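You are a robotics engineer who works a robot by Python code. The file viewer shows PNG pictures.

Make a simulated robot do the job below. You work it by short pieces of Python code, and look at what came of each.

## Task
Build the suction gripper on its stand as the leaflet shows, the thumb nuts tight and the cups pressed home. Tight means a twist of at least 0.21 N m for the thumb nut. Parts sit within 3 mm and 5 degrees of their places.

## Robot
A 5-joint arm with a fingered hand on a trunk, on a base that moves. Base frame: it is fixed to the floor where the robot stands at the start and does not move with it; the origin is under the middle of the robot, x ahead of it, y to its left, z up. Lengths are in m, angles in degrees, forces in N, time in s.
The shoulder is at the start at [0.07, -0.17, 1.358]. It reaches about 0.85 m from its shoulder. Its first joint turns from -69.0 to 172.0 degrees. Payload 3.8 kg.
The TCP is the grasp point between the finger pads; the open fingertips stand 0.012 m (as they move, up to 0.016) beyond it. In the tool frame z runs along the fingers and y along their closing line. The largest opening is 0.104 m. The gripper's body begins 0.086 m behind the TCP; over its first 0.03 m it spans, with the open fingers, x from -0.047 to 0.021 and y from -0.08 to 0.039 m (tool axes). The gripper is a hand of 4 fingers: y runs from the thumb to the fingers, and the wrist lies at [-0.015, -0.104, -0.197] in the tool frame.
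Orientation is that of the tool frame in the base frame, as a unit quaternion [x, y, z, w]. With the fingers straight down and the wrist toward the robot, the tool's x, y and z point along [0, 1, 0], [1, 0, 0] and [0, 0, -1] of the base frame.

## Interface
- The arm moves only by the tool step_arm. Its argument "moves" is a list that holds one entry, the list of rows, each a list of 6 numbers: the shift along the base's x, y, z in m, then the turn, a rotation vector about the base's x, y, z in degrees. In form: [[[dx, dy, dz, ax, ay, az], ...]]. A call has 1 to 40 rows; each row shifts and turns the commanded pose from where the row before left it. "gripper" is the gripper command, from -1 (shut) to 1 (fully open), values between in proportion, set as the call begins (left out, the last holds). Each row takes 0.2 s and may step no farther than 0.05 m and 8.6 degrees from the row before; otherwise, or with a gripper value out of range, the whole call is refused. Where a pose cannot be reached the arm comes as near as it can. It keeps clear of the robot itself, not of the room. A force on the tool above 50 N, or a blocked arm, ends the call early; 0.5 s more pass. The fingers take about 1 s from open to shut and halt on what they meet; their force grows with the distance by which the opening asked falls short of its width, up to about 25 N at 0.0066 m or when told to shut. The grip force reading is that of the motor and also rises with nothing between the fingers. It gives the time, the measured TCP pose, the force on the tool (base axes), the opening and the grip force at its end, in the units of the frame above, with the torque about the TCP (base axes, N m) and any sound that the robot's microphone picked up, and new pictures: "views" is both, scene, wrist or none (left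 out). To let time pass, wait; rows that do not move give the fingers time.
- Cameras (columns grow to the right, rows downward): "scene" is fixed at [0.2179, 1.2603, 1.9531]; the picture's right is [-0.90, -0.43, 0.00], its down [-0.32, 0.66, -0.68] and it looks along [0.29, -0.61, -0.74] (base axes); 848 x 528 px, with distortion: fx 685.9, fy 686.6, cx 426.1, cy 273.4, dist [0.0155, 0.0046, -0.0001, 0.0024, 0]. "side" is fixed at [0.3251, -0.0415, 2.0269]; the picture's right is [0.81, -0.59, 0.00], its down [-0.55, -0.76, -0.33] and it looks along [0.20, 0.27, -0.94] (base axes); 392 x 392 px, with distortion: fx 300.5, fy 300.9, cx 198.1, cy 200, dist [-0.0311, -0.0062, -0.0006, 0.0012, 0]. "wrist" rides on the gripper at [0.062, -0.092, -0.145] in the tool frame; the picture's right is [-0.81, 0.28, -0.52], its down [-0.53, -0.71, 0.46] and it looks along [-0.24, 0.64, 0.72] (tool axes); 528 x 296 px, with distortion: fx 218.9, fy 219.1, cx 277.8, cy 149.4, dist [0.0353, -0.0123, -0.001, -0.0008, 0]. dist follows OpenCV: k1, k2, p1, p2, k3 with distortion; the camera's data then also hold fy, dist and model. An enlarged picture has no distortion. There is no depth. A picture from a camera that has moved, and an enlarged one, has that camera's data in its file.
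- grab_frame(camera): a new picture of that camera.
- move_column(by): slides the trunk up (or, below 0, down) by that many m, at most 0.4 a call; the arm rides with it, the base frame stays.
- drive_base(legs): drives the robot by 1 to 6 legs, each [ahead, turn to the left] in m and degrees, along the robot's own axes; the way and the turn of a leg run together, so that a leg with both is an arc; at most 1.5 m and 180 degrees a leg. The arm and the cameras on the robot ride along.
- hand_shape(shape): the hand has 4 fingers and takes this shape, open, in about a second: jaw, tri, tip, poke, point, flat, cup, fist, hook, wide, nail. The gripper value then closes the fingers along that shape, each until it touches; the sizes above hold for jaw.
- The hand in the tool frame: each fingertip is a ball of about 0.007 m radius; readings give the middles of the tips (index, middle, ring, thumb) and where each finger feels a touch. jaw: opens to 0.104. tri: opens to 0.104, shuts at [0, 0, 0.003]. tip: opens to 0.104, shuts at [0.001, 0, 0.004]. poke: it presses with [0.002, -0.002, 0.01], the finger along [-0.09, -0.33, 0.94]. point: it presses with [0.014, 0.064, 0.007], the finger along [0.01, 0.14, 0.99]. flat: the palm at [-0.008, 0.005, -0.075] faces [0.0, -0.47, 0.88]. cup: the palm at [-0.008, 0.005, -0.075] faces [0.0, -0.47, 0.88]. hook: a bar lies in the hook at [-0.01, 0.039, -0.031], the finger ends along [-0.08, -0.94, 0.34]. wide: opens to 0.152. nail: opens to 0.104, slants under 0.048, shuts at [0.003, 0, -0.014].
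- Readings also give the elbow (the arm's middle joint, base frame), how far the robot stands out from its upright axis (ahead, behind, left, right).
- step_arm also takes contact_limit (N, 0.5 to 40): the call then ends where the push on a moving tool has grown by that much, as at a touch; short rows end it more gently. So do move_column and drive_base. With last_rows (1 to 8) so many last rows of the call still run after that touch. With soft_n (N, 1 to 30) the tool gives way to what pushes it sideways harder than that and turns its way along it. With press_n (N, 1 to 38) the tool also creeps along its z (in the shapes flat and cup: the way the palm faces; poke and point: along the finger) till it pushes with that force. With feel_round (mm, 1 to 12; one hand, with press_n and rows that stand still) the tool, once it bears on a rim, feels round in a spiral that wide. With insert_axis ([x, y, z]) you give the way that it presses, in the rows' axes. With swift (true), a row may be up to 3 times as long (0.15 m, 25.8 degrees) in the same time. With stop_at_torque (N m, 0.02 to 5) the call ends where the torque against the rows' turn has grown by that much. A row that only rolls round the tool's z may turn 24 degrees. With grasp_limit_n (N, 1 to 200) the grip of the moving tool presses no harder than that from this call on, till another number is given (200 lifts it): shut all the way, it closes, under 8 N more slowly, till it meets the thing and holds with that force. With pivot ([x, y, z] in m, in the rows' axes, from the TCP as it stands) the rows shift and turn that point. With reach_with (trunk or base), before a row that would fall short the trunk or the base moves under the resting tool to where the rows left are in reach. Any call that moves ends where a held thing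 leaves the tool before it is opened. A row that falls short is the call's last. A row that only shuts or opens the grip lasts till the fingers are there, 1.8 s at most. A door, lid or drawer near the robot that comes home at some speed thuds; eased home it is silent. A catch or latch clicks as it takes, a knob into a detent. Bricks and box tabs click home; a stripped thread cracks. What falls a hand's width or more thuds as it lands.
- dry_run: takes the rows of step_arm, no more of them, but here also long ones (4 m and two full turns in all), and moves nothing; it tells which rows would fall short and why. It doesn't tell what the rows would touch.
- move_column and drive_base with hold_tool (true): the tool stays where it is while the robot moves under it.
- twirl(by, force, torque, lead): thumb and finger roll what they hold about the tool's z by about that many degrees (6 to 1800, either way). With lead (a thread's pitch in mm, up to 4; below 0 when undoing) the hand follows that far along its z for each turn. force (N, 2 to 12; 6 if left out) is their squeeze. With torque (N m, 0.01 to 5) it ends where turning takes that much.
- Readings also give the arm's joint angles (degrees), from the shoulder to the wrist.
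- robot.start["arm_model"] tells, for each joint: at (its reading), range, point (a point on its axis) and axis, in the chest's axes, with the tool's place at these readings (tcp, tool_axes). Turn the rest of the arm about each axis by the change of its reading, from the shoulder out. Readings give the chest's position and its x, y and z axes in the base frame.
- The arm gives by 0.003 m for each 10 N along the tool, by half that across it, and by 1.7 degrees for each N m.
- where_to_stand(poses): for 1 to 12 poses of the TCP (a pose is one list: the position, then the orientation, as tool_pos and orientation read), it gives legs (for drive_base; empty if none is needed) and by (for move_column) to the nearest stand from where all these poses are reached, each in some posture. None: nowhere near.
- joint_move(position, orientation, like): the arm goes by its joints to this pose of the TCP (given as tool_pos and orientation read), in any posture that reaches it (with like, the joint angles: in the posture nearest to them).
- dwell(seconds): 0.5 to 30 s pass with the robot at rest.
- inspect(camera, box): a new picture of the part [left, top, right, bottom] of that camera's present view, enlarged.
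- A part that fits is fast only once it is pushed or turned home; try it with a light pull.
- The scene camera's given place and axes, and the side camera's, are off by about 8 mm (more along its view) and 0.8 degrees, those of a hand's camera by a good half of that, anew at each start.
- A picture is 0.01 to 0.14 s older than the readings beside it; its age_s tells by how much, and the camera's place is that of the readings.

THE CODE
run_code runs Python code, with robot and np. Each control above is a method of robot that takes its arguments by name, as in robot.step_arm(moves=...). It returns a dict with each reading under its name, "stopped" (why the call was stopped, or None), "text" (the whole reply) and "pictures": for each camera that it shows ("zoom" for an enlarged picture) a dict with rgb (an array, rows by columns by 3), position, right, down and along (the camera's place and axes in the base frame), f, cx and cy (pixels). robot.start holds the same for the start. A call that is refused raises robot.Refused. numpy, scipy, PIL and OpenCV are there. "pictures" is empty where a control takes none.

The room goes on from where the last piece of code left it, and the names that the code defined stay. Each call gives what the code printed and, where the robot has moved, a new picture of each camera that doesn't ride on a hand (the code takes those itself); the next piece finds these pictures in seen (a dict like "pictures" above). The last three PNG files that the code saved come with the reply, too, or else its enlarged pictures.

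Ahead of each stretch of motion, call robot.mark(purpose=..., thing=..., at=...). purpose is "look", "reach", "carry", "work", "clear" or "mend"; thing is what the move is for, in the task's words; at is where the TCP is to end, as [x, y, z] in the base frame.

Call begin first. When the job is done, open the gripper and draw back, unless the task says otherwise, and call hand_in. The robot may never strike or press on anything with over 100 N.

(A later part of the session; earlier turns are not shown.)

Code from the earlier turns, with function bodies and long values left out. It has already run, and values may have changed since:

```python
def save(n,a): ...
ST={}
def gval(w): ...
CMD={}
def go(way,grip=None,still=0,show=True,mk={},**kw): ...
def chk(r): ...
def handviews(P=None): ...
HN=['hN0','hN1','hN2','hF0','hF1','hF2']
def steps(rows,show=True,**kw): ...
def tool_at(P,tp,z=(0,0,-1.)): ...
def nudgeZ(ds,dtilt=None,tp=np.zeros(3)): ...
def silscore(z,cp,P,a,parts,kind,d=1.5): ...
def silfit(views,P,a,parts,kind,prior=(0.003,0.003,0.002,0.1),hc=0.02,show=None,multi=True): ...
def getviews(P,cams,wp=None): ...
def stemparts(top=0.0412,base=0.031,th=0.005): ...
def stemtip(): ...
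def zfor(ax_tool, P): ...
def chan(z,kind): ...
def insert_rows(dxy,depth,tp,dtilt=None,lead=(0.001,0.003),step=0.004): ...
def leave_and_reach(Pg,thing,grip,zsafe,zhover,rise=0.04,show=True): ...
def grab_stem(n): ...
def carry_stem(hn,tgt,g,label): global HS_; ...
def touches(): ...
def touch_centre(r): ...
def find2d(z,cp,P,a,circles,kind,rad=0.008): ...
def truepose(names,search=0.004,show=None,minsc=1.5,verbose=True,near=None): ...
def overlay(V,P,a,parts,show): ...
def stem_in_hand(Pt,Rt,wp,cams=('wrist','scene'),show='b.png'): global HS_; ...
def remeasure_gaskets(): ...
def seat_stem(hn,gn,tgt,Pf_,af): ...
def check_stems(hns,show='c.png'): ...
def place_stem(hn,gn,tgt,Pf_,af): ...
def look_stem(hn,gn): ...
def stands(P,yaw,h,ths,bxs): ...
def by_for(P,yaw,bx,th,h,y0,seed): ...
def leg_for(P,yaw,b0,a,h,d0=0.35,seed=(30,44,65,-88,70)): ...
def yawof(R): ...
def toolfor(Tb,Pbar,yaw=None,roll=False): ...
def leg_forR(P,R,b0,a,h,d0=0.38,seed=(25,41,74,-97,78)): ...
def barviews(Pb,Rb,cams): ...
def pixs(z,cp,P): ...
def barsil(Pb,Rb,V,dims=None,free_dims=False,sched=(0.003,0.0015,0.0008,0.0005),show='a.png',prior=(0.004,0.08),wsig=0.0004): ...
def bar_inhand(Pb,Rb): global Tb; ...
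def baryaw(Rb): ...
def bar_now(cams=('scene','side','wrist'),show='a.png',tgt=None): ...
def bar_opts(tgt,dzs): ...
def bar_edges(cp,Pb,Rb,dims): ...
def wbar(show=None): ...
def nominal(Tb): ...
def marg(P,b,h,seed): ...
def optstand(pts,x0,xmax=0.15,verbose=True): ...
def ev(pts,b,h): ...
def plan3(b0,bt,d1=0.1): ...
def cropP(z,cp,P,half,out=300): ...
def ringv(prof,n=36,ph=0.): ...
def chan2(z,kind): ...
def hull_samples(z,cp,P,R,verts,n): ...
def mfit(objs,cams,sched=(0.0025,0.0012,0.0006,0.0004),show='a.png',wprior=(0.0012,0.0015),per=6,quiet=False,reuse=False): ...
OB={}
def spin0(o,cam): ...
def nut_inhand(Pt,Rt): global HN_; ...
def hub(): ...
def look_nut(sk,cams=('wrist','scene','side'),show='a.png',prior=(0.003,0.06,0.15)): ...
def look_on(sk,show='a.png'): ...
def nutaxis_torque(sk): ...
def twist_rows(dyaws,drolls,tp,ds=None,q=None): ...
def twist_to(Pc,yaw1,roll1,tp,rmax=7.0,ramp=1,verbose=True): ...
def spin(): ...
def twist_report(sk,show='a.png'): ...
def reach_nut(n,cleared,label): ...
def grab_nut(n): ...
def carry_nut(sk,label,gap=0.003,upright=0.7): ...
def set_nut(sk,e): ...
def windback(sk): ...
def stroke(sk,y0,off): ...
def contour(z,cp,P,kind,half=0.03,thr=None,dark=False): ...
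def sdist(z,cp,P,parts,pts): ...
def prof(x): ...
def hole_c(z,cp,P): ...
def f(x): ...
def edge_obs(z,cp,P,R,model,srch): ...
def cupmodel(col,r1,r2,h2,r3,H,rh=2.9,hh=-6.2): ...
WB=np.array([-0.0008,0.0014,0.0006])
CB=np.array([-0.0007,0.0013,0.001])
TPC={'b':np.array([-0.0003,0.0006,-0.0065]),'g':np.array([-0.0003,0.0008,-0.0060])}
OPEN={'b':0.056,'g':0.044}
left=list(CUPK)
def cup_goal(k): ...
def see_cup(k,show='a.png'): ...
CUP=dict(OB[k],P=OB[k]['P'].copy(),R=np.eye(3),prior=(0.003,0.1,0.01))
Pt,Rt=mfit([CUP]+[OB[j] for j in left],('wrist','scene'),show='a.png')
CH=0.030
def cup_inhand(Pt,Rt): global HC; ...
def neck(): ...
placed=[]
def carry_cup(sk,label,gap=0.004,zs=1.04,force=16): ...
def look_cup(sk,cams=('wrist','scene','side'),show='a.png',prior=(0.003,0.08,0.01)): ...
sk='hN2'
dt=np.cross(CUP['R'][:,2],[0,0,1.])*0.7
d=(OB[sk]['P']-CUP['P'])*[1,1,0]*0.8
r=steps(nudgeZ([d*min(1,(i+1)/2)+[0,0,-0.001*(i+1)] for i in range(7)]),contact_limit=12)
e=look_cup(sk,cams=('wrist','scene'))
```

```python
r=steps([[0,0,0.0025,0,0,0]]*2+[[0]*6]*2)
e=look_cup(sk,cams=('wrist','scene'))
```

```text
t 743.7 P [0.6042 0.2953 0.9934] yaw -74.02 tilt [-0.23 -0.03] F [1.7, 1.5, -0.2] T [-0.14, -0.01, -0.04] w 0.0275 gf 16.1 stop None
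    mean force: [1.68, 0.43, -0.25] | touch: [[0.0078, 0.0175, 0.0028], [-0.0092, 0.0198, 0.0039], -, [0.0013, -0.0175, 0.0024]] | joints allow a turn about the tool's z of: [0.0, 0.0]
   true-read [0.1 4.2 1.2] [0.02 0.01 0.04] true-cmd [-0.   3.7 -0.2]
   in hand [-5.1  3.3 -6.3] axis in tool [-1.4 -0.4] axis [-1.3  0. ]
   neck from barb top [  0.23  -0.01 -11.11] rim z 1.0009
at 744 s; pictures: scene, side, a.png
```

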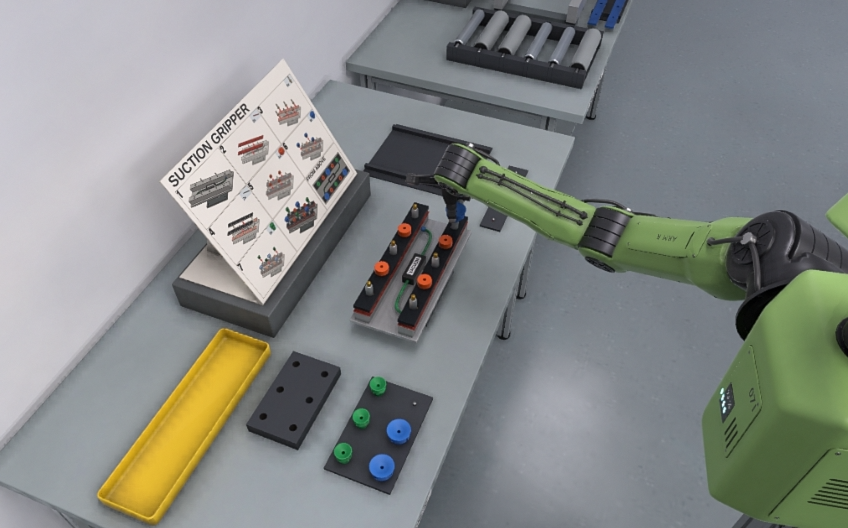

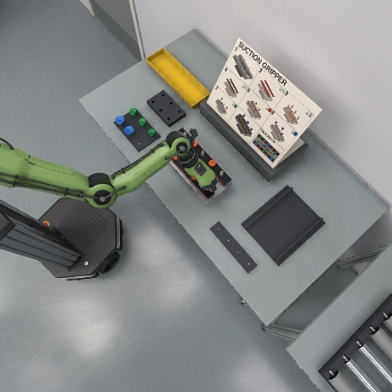

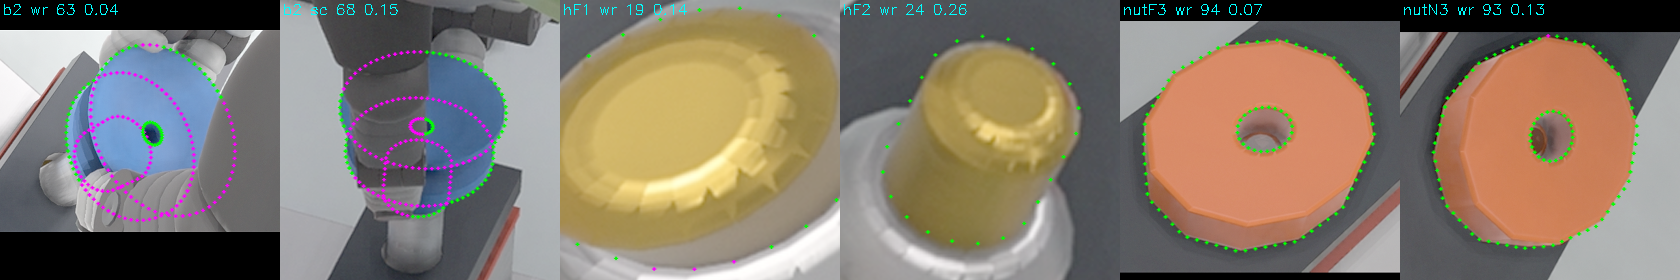

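```python
r=steps([[0,0,0.002,0,0,0]]*2+[[0]*6]*2,contact_limit=3)
e=look_cup(sk,cams=('wrist','scene'))
```

```text
t 744.8 P [0.6048 0.2973 0.9947] yaw -74.02 tilt [-0.21 -0.15] F [4.9, 1.3, -2.6] T [-0.06, 0.0, 0.0] w 0.027 gf 16.6 stop stopped in row 3: the force on the tool changed by as much as was asked; the commanded pose now lies on the row's line, as far along as the tool got
    touch: [[0.0081, 0.0174, 0.0027], [-0.0092, 0.0205, 0.002], -, [0.0006, -0.0185, 0.0023]] | joints allow a turn about the tool's z of: [0.0, 0.0] | stopped in row 3: the force on the tool changed by as much as was asked; the commanded pose now lies on the row's line, as far along as the tool got
   true-read [ 0.2  3.1 -0.2] [ 0.   -0.01 -0.02] true-cmd [ 1.7  4.1 -0.4]
   in hand [-6.2  3.9 -6.4] axis in tool [-1.3 -0.2] axis [-1.1 -0. ]
   neck from barb top [  0.02   0.01 -10.97] rim z 1.0010
at 745 s; pictures: scene, side, a.png
```

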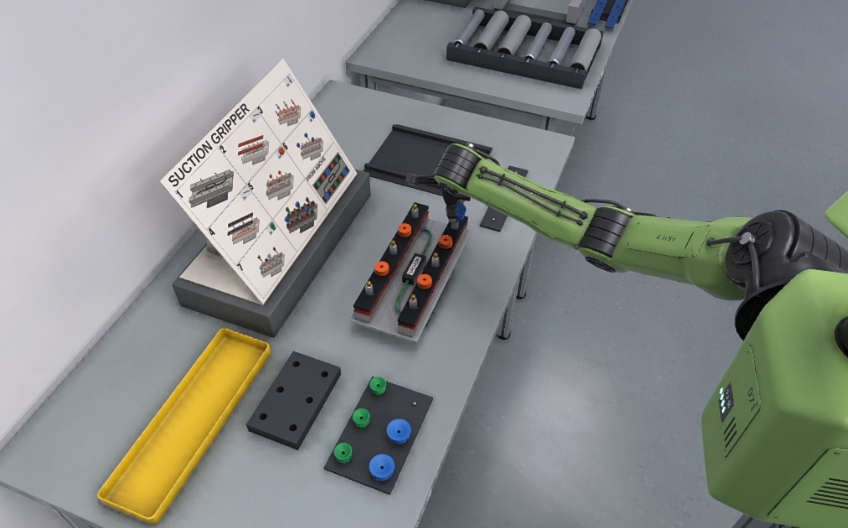

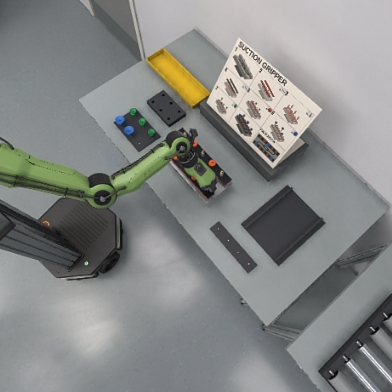

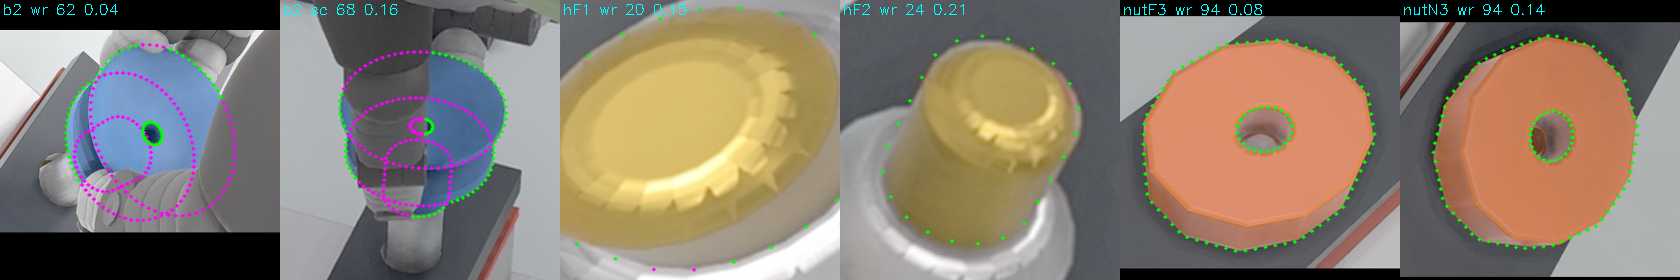

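```python
def store(sk):
    OB['cup_'+sk]=dict(name='cup_'+sk,model=CUP['model'],P=CUP['P'].copy(),R=CUP['R'].copy());placed.append(sk)
store(sk)
CBc=np.array([-0.0005,0.001,-0.0006]);TPC['b'][0]=0.0007;TPC['g'][0]=0.0005;OPEN['b']=0.060
def cup_goal(k):return tool_at(OB[k]['P'],TPC[k[0]])-CBc
def next_cup(k,names,grip,grip2=None):
    Pg=cup_goal(k)
    robot.mark(purpose='clear',thing=names[0],at=(CMD['P']+[0,0,0.045]).tolist())
    chk(steps([[0]*6],gripper=gval(grip)))
    robot.mark(purpose='reach',thing=names[1],at=Pg.tolist())
    P=CMD['P'];d=(Pg-P)*[1,1,0];d/=np.linalg.norm(d);t=min((0.60-P[1])/d[1],np.linalg.norm((Pg-P)[:2])-0.04)
    chk(go([np.r_[P[:2],1.045],np.r_[(P+d*t)[:2],1.04],np.r_[Pg[:2],0.94],Pg],mk=dict(vmax=.045,rmax=8,blend=.025)))
    print(touches());return see_cup(k)
k='b1';d=next_cup(k,('blue cup','blue cup'),0.060);save('b.png',handviews())
```

```text
t 746.7 P [0.6025 0.2966 0.9953] yaw -74.13 tilt [-0.34 -0.05] F [-0.2, -0.9, 0.0] T [0.0, 0.01, -0.02] w 0.059 gf 0.1 stop None
    mean force: [1.37, 0.55, -0.45] | joints allow a turn about the tool's z of: [0.0, 0.0]
t 750.6 P [0.5109 0.7345 0.8817] yaw 17.25 tilt [0.14 0.18] F [-0.6, -0.2, -0.9] T [0.02, 0.01, -0.04] w 0.0592 gf 0.1 stop None
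    joints allow a turn about the tool's z of: [0.0, 0.0]
    aim [0.5098 0.7337 0.8811] yaw 17.38 err [1.1 0.8 0.6] rows 17 margin 10
[]
   true-read [ 0.   1.4 -0.5] [ 0.01  0.01 -0.02] true-cmd [1.1 2.2 0.1]
   rim in tool [ 0.  -1.3 -4.8] needed shift [-1.6 -1.2 -0.7]
at 751 s; pictures: scene, side, a.png, b.png
```

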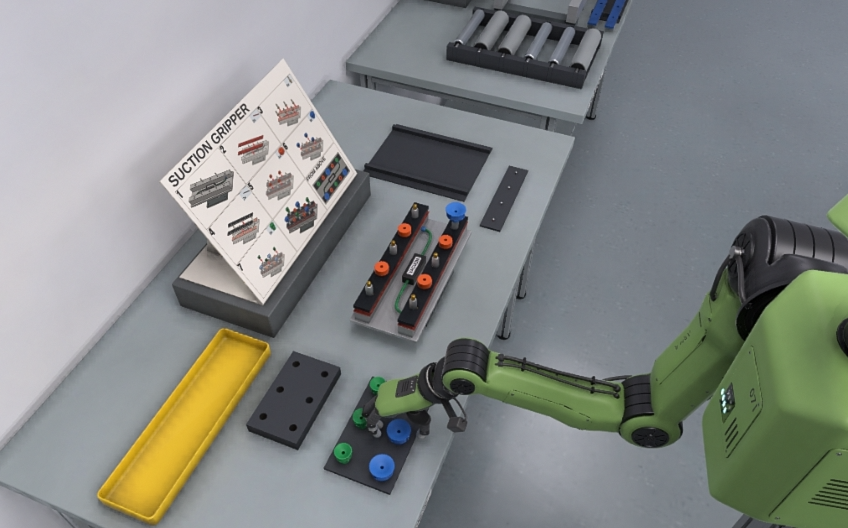

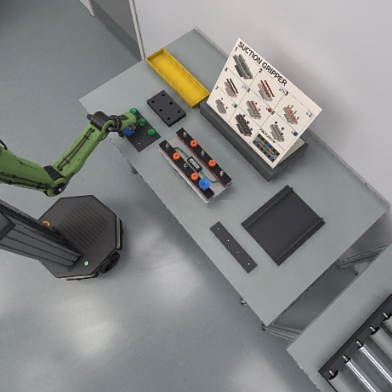

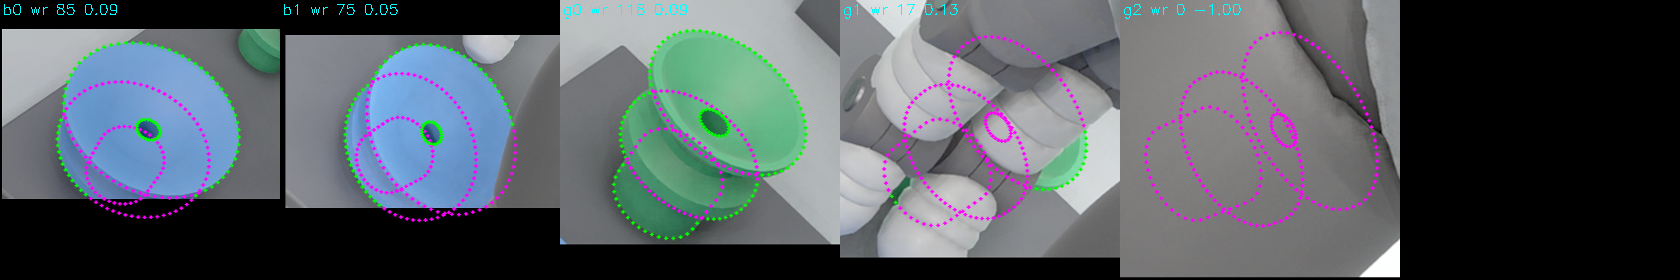

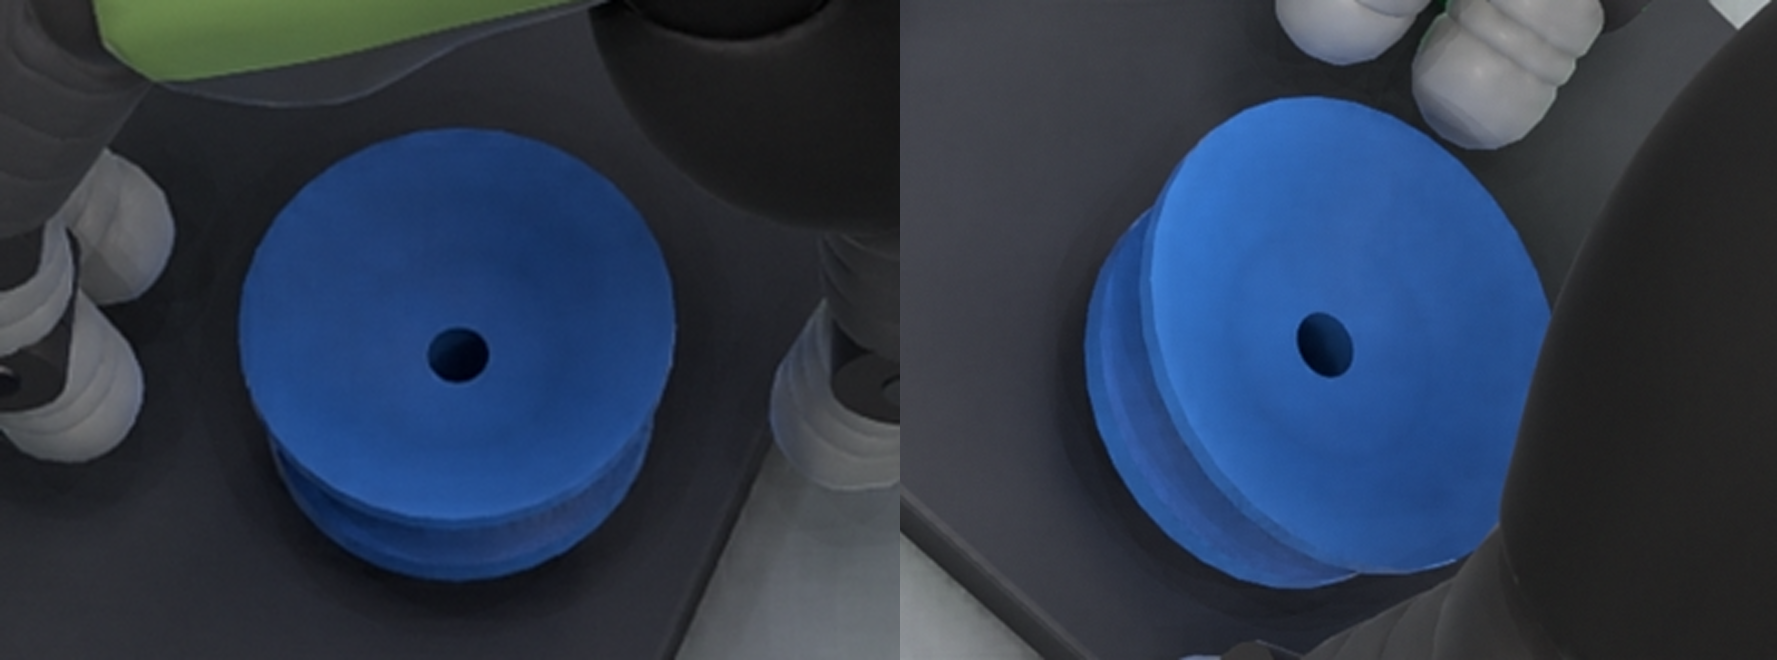

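```python
def grip_cup(k,f=10):
    global CUP
    chk(steps([[0]*6],gripper=-1,grasp_limit_n=f))
    assert len(touches())==3 and ST['finger_force']>f*0.7,touches()
    CUP=dict(OB[k],P=OB[k]['P'].copy(),R=np.eye(3),prior=(0.003,0.1,0.01));left.remove(k)
    Pt,Rt=mfit([CUP]+[OB[j] for j in left],('wrist','scene'),show='c.png');cup_inhand(Pt,Rt)
    assert abs(HC[0][0])<0.005 and np.linalg.norm(HC[1][:2,2])<0.1
CB=np.array([0.0003,0.002,0.001]);WB=np.array([0,0.002,0.0003]);CH=0.029
grip_cup(k)
sk='hF1';carry_cup(sk,'blue cup',force=10,gap=0.0035)
e=look_cup(sk);save('b.png',handviews())
```

```text
t 752.1 P [0.5104 0.7335 0.8812] yaw 17.15 tilt [0.14 0.18] F [-0.3, -0.5, 0.0] T [0.02, 0.0, -0.04] w 0.0361 gf 10.3 stop None
    mean force: [0.21, -0.04, -0.02] | touch: [[0.0068, 0.0181, 0.0027], [-0.0063, 0.017, 0.003], -, [0.0002, -0.02, 0.0021]] | joints allow a turn about the tool's z of: [0.0, 0.0]
   true-read [ 0.2  1.4 -0.6] [-0.01  0.   -0.  ] true-cmd [ 0.8  1.3 -0.5]
   in hand [ 0.5 -2.1 -6.2] axis in tool [-0.1 -2.1] axis [-2.1 -0.9]
t 755.4 P [0.6821 0.4118 1.009 ] yaw -42.35 tilt [-1.08  1.03] F [0.1, -0.4, -0.9] T [0.0, 0.02, -0.01] w 0.0333 gf 10.2 stop None
    touch: [[0.007, 0.018, 0.0035], [-0.006, 0.0174, 0.0027], -, [0.0006, -0.0212, 0.0015]] | joints allow a turn about the tool's z of: [0.0, 0.0]
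    aim [0.6829 0.4126 1.0075] yaw -42.04 err [-0.8 -0.8  1.5] rows 14 margin 18
   true-read [-1.6  2.2 -0.6] [ 0.16 -0.06 -0.01] true-cmd [-2.4  1.4  0.8]
   in hand [-0.3  0.7 -5. ] axis in tool [ 1.2 -2.9] axis [-0.3  1.6]
   neck from barb top [-1.23 -3.77  2.08] rim z 1.0133
at 755 s; pictures: scene, side, c.png, a.png, b.png
```

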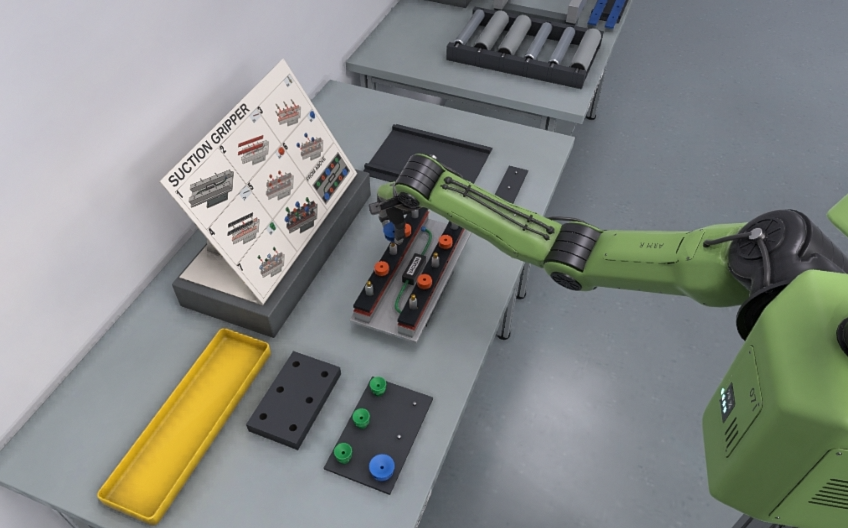

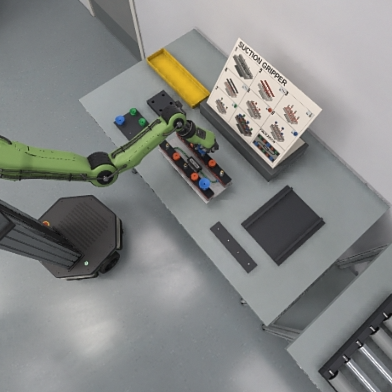

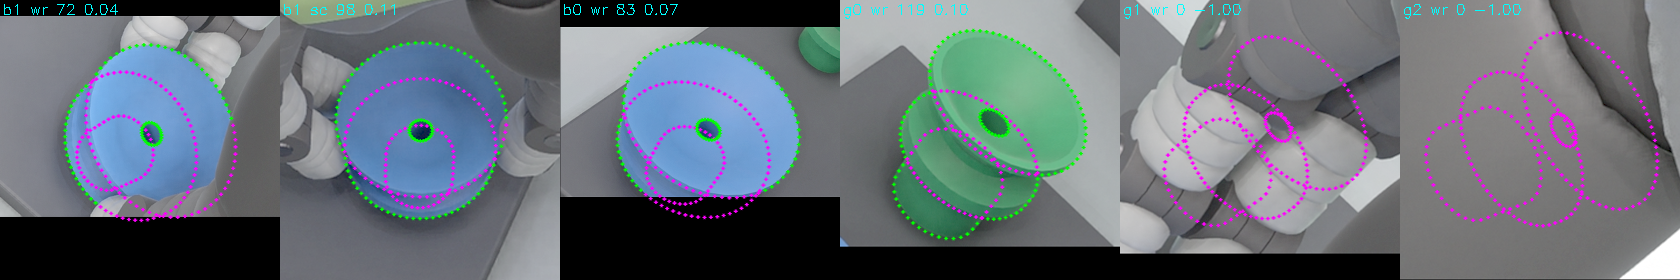

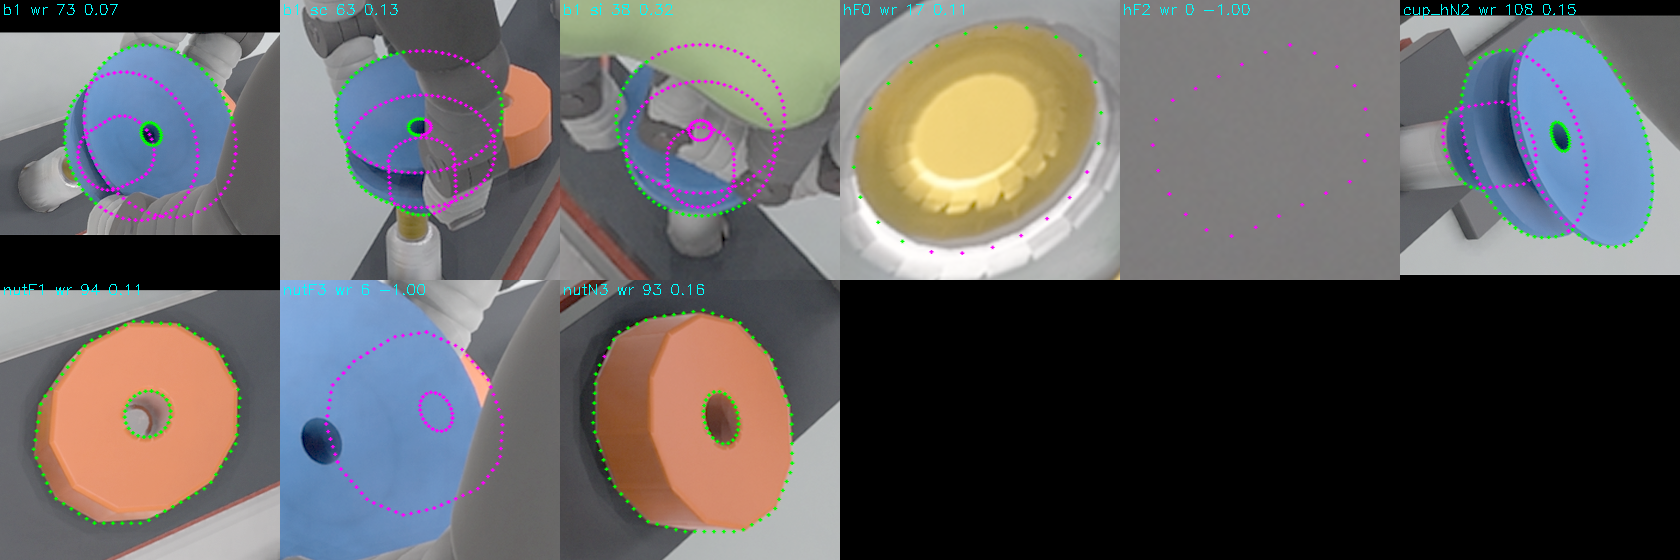

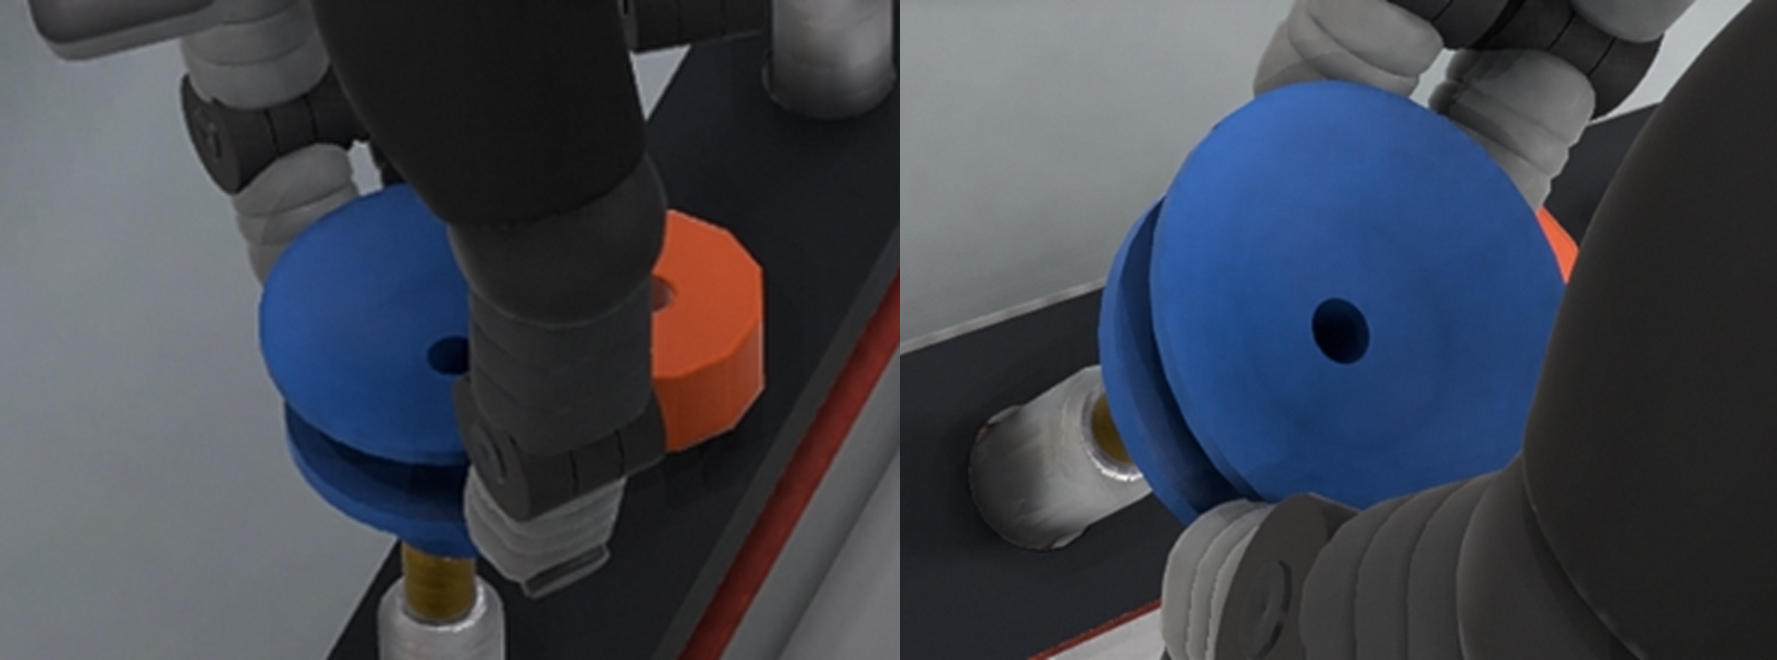

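```python
CAMS=('wrist','scene')
def set_cup(sk,e,label):
    for i in range(3):
        if np.linalg.norm(e[:2])<0.0011:break
        d=-e*[1,1,0];dt=np.cross(CUP['R'][:,2],[0,0,1.])*0.7;d[2]=np.clip(0.0025-e[2],-0.002,0.002)
        chk(steps(nudgeZ([d*0.6,d],dt,neck())));e=look_cup(sk,cams=CAMS)
    if np.linalg.norm(e[:2])>0.0014:return e,False
    d=-e*[1,1,0];zs=np.linspace(0,e[2]+0.009,7)[1:]
    r=steps(nudgeZ([d+[0,0,-z] for z in zs],None,neck()),contact_limit=4);snap='snap' in r['text']
    e=look_cup(sk,cams=CAMS)
    if e[2]>-0.004:return e,False
    robot.mark(purpose='work',thing=label,at=(CMD['P']-[0,0,0.004]).tolist())
    d=(OB[sk]['P']-CUP['P'])*[1,1,0]*0.8;dep=CUP['P'][2]-1.001+0.0045;n=6
    r=steps(nudgeZ([d*min(1,(i+1)/2)+[0,0,-dep*(i+1)/n] for i in range(n)]),contact_limit=12);snap|='snap' in r['text']
    e=look_cup(sk,cams=CAMS);print('   snap',snap);return e,snap
e,snap=set_cup(sk,e,'blue cup');save('b.png',handviews())
```

```text
t 756.1 P [0.6845 0.4152 1.0081] yaw -43.57 tilt [-0.86  2.  ] F [0.2, 0.0, -0.6] T [0.02, 0.0, 0.03] w 0.033 gf 9.6 stop None
    touch: [[0.0065, 0.0177, 0.0031], [-0.006, 0.0174, 0.0033], -, [-0.0001, -0.0192, 0.0016]] | joints allow a turn about the tool's z of: [0.0, 0.0]
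   true-read [-1.1  3.4  1.2] [ 0.08 -0.03  0.03] true-cmd [-0.9  2.7  1.3]
   in hand [-1.3  0.5 -4.3] axis in tool [ 0.1 -2. ] axis [-0.5 -0.6]
   neck from barb top [0.83 1.42 2.25] rim z 1.0135
t 756.6 P [0.6831 0.4148 1.0072] yaw -43.07 tilt [-1.29  1.81] F [0.4, -0.8, 0.2] T [0.04, 0.0, 0.02] w 0.033 gf 9.9 stop None
    touch: [[0.0064, 0.018, 0.0041], [-0.0058, 0.0181, 0.0035], -, [-0.0002, -0.0196, 0.0026]] | joints allow a turn about the tool's z of: [0.0, 0.0]
   true-read [-1.   3.1  1.5] [ 0.09 -0.04  0.01] true-cmd [-1.5  3.2  0.4]
   in hand [-0.8  0.7 -4.5] axis in tool [ 0.2 -2.1] axis [-0.1 -0.3]
   neck from barb top [-0.18  0.76  1.84] rim z 1.0131
t 758.3 P [0.6844 0.4132 0.9978] yaw -42.56 tilt [-1.55  1.82] F [0.2, 0.9, 0.6] T [0.02, 0.02, -0.03] w 0.0293 gf 10.0 stop None
    touch: [[0.0076, 0.0176, 0.0032], [-0.0061, 0.0178, 0.0095], -, [-0.0002, -0.0201, 0.001]] | joints allow a turn about the tool's z of: [0.0, 0.0]
   true-read [-1.4  2.5  0.5] [ 0.04 -0.02 -0.05] true-cmd [-0.8  1.8  0.9]
   in hand [-1.3  1.1 -5.2] axis in tool [-2.   0.6] axis [ 0.6 -3.7]
   neck from barb top [ 0.41 -0.39 -7.8 ] rim z 1.0034
t 759.8 P [0.6831 0.4154 0.9942] yaw -42.09 tilt [-1.21  1.59] F [0.6, 0.3, 4.5] T [-0.03, -0.01, -0.03] w 0.0294 gf 9.2 stop None
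    touch: [[0.0086, 0.0182, 0.0034], [-0.0079, 0.0182, 0.0028], -, [-0.0005, -0.0191, 0.0023]] | joints allow a turn about the tool's z of: [0.0, 0.0] | heard: snap
   true-read [-1.1  1.7  1. ] [0.02 0.   0.08] true-cmd [-1.2  1.4  4.8]
   in hand [-0.6  1.  -5.6] axis in tool [ 1.  -2.9] axis [-0.3  1.1]
   neck from barb top [  0.14  -0.75 -10.49] rim z 1.0008
   snap True
at 760 s; pictures: scene, side, a.png, b.png
```

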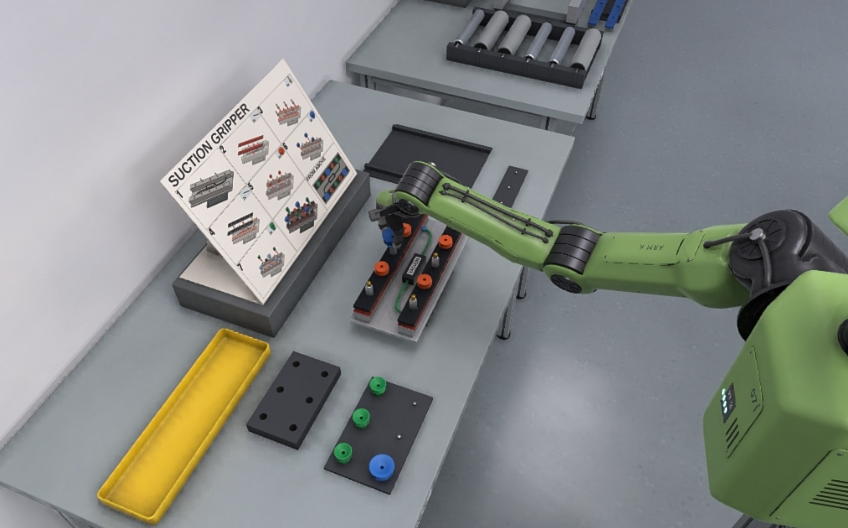

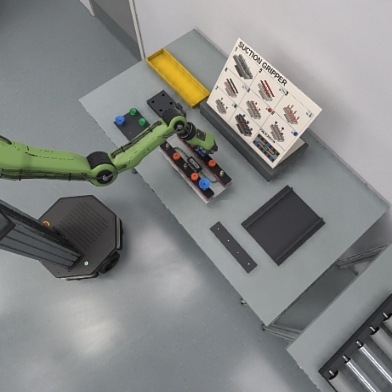

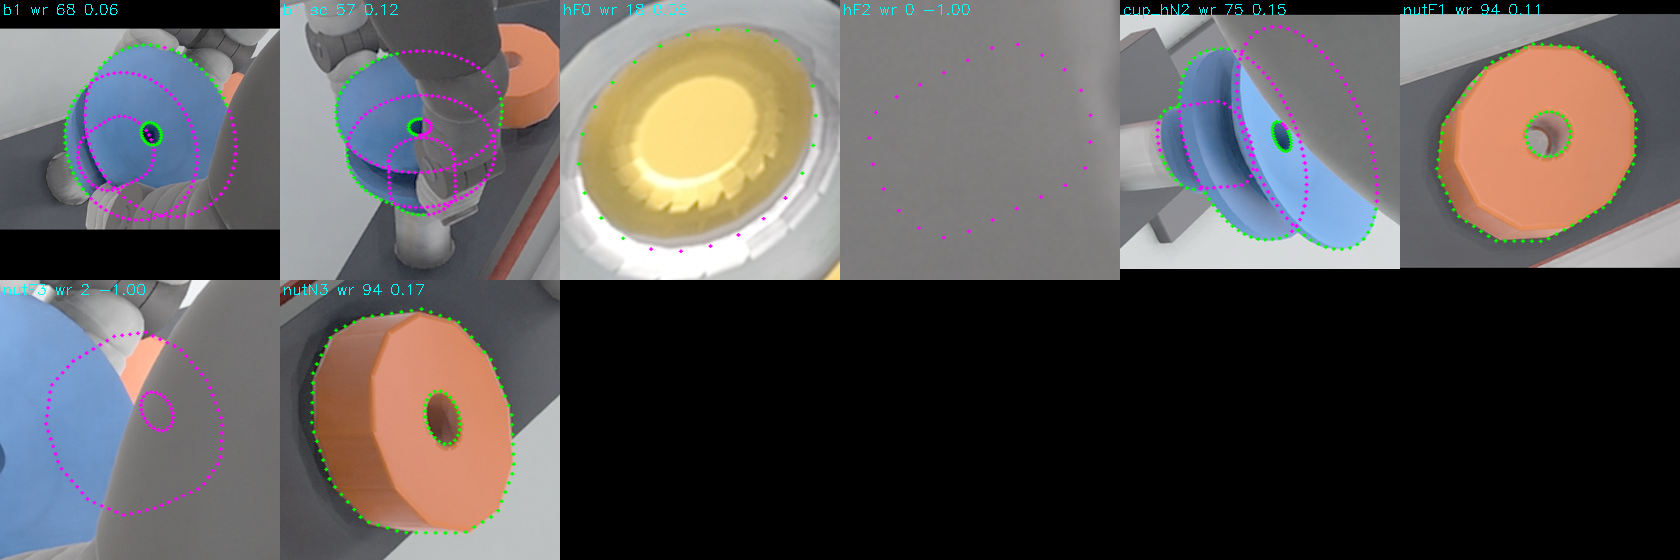

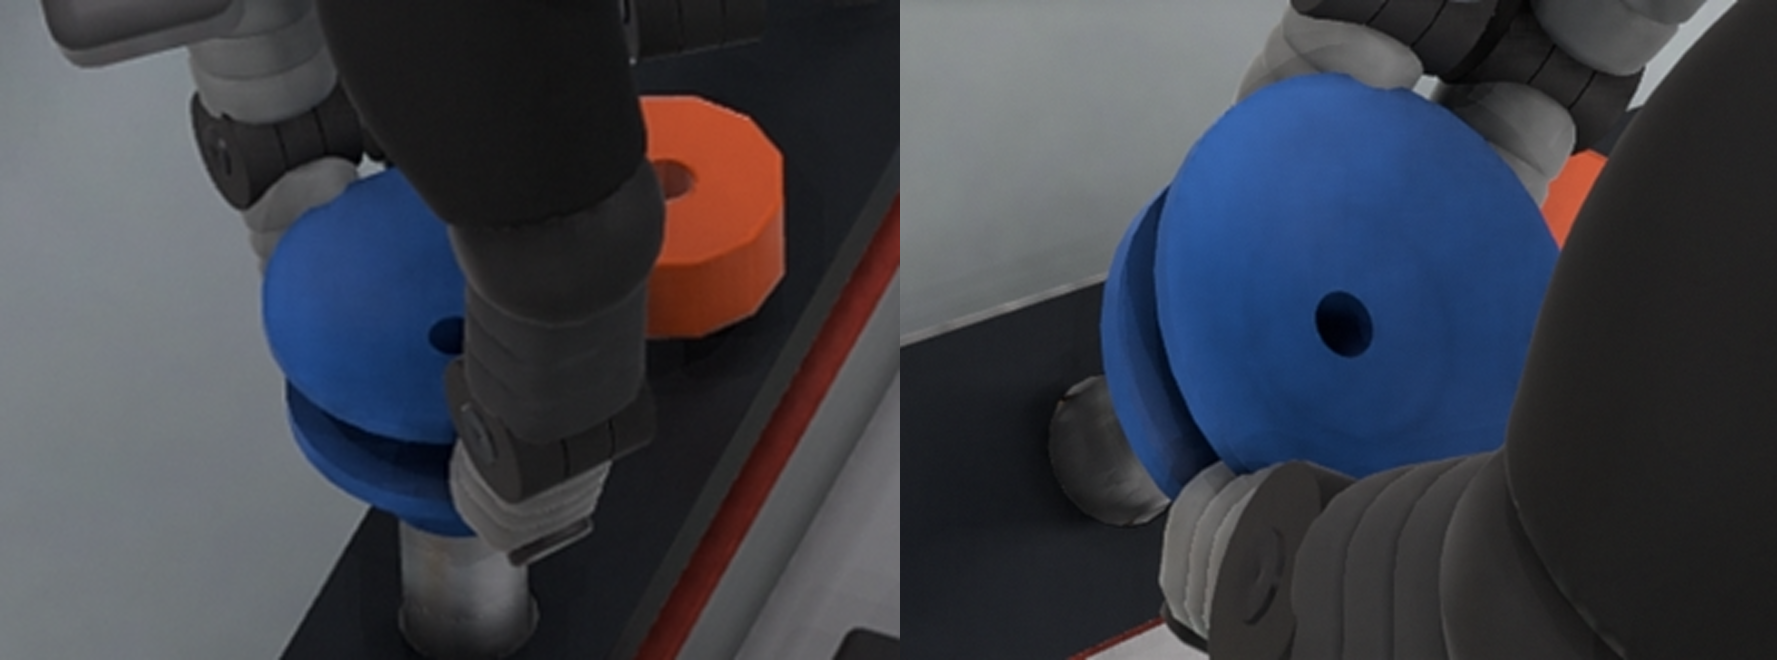

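```python
store(sk);CBc=np.array([0.0003,0.0015,-0.0003])
k='b0';d=next_cup(k,('blue cup','blue cup'),0.058);save('b.png',handviews())
```

```text
t 762.0 P [0.6832 0.4151 0.9942] yaw -42.09 tilt [-1.21  1.59] F [0.1, 0.5, 0.7] T [0.04, 0.01, -0.02] w 0.0563 gf 0.1 stop None
    mean force: [0.2, 0.15, 0.21] | joints allow a turn about the tool's z of: [0.0, 0.0]
t 765.5 P [0.5044 0.806  0.8823] yaw 29.07 tilt [0.27 0.24] F [-0.1, 0.2, 0.2] T [0.04, -0.03, 0.01] w 0.0566 gf 0.1 stop None
    joints allow a turn about the tool's z of: [0.0, 0.0]
    aim [0.5045 0.8048 0.8808] yaw 29.24 err [-0.1  1.2  1.5] rows 15 margin 13
[]
   true-read [-0.4 -0.2 -0.1] [-0.01  0.02 -0.02] true-cmd [-0.5  1.   1.4]
   rim in tool [ 0.8  1.6 -3.8] needed shift [ 0.9  0.6 -1.7]
at 765 s; pictures: scene, side, a.png, b.png
```

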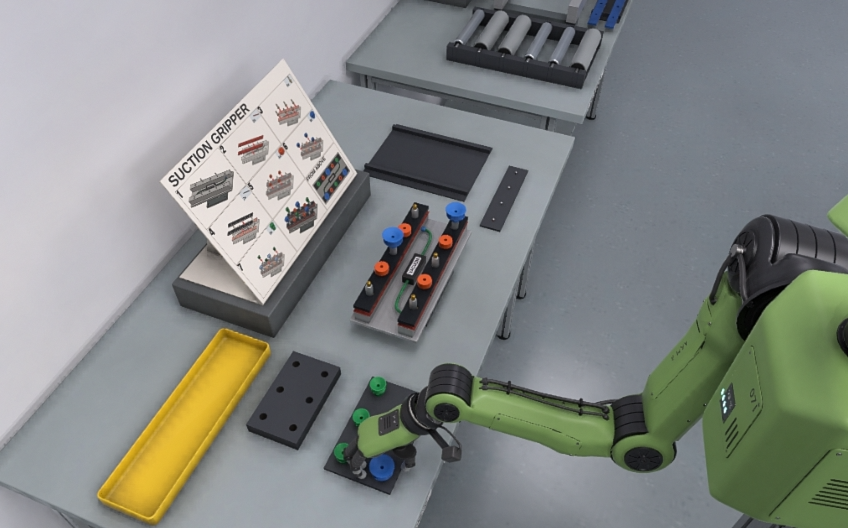

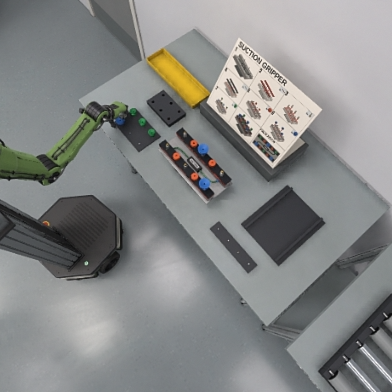

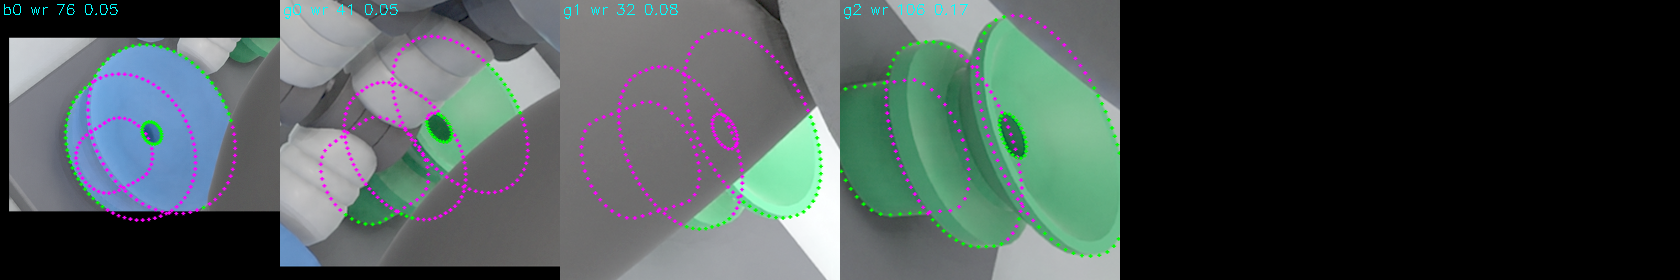

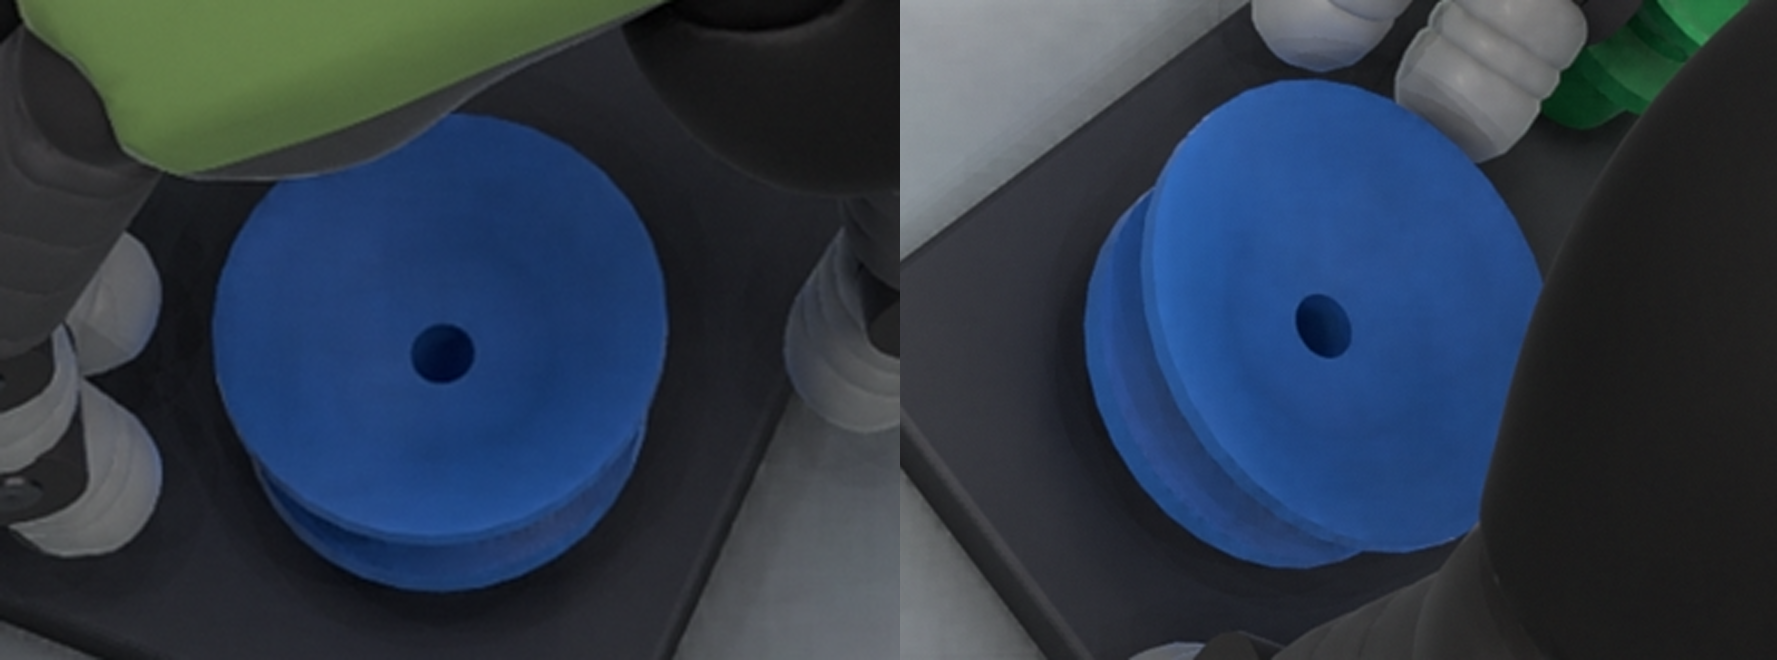

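```python
grip_cup(k);HC[0][1]=0.0008;HC[0][0]-=0.0007
CB=np.array([-0.0007,0.0018,0.0008])
sk='hN0';carry_cup(sk,'blue cup',force=10,gap=0.004,zs=1.032)
e=look_cup(sk);save('b.png',handviews())
```

```text
t 767.0 P [0.5044 0.8058 0.8825] yaw 29.07 tilt [0.27 0.24] F [0.3, -0.8, -0.8] T [-0.02, 0.02, 0.03] w 0.0358 gf 9.8 stop None
    mean force: [0.09, -0.04, 0.03] | touch: [[0.0067, 0.0191, 0.0031], [-0.0084, 0.0188, 0.003], -, [0.0004, -0.0204, 0.002]] | joints allow a turn about the tool's z of: [0.0, 0.0]
   true-read [-0.5 -0.   0.1] [-0.02  0.02 -0.05] true-cmd [-0.6  1.   1.8]
   in hand [ 0.4 -1.  -4.5] axis in tool [-0.3 -3.4] axis [-3.1 -2.1]
t 769.8 P [0.5849 0.5226 1.0114] yaw -31.69 tilt [-1.75  1.25] F [0.3, -0.4, 0.2] T [0.01, 0.0, 0.01] w 0.0331 gf 9.7 stop None
    touch: [[0.0062, 0.0175, 0.0037], [-0.0081, 0.0177, 0.0037], -, [0.0001, -0.0205, 0.0023]] | joints allow a turn about the tool's z of: [0.0, 0.0]
    aim [0.584  0.5238 1.0101] yaw -31.27 err [ 0.9 -1.2  1.3] rows 12 margin 13
   true-read [-0.4  0.3  1.6] [ 0.04  0.06 -0.05] true-cmd [ 0.6 -0.9  3. ]
   in hand [-1.2 -1.5 -3.8] axis in tool [ 0.7 -3.6] axis [-0.9  1.2]
   neck from barb top [-1.22 -2.68  5.54] rim z 1.0169
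at 770 s; pictures: scene, side, c.png, a.png, b.png
```

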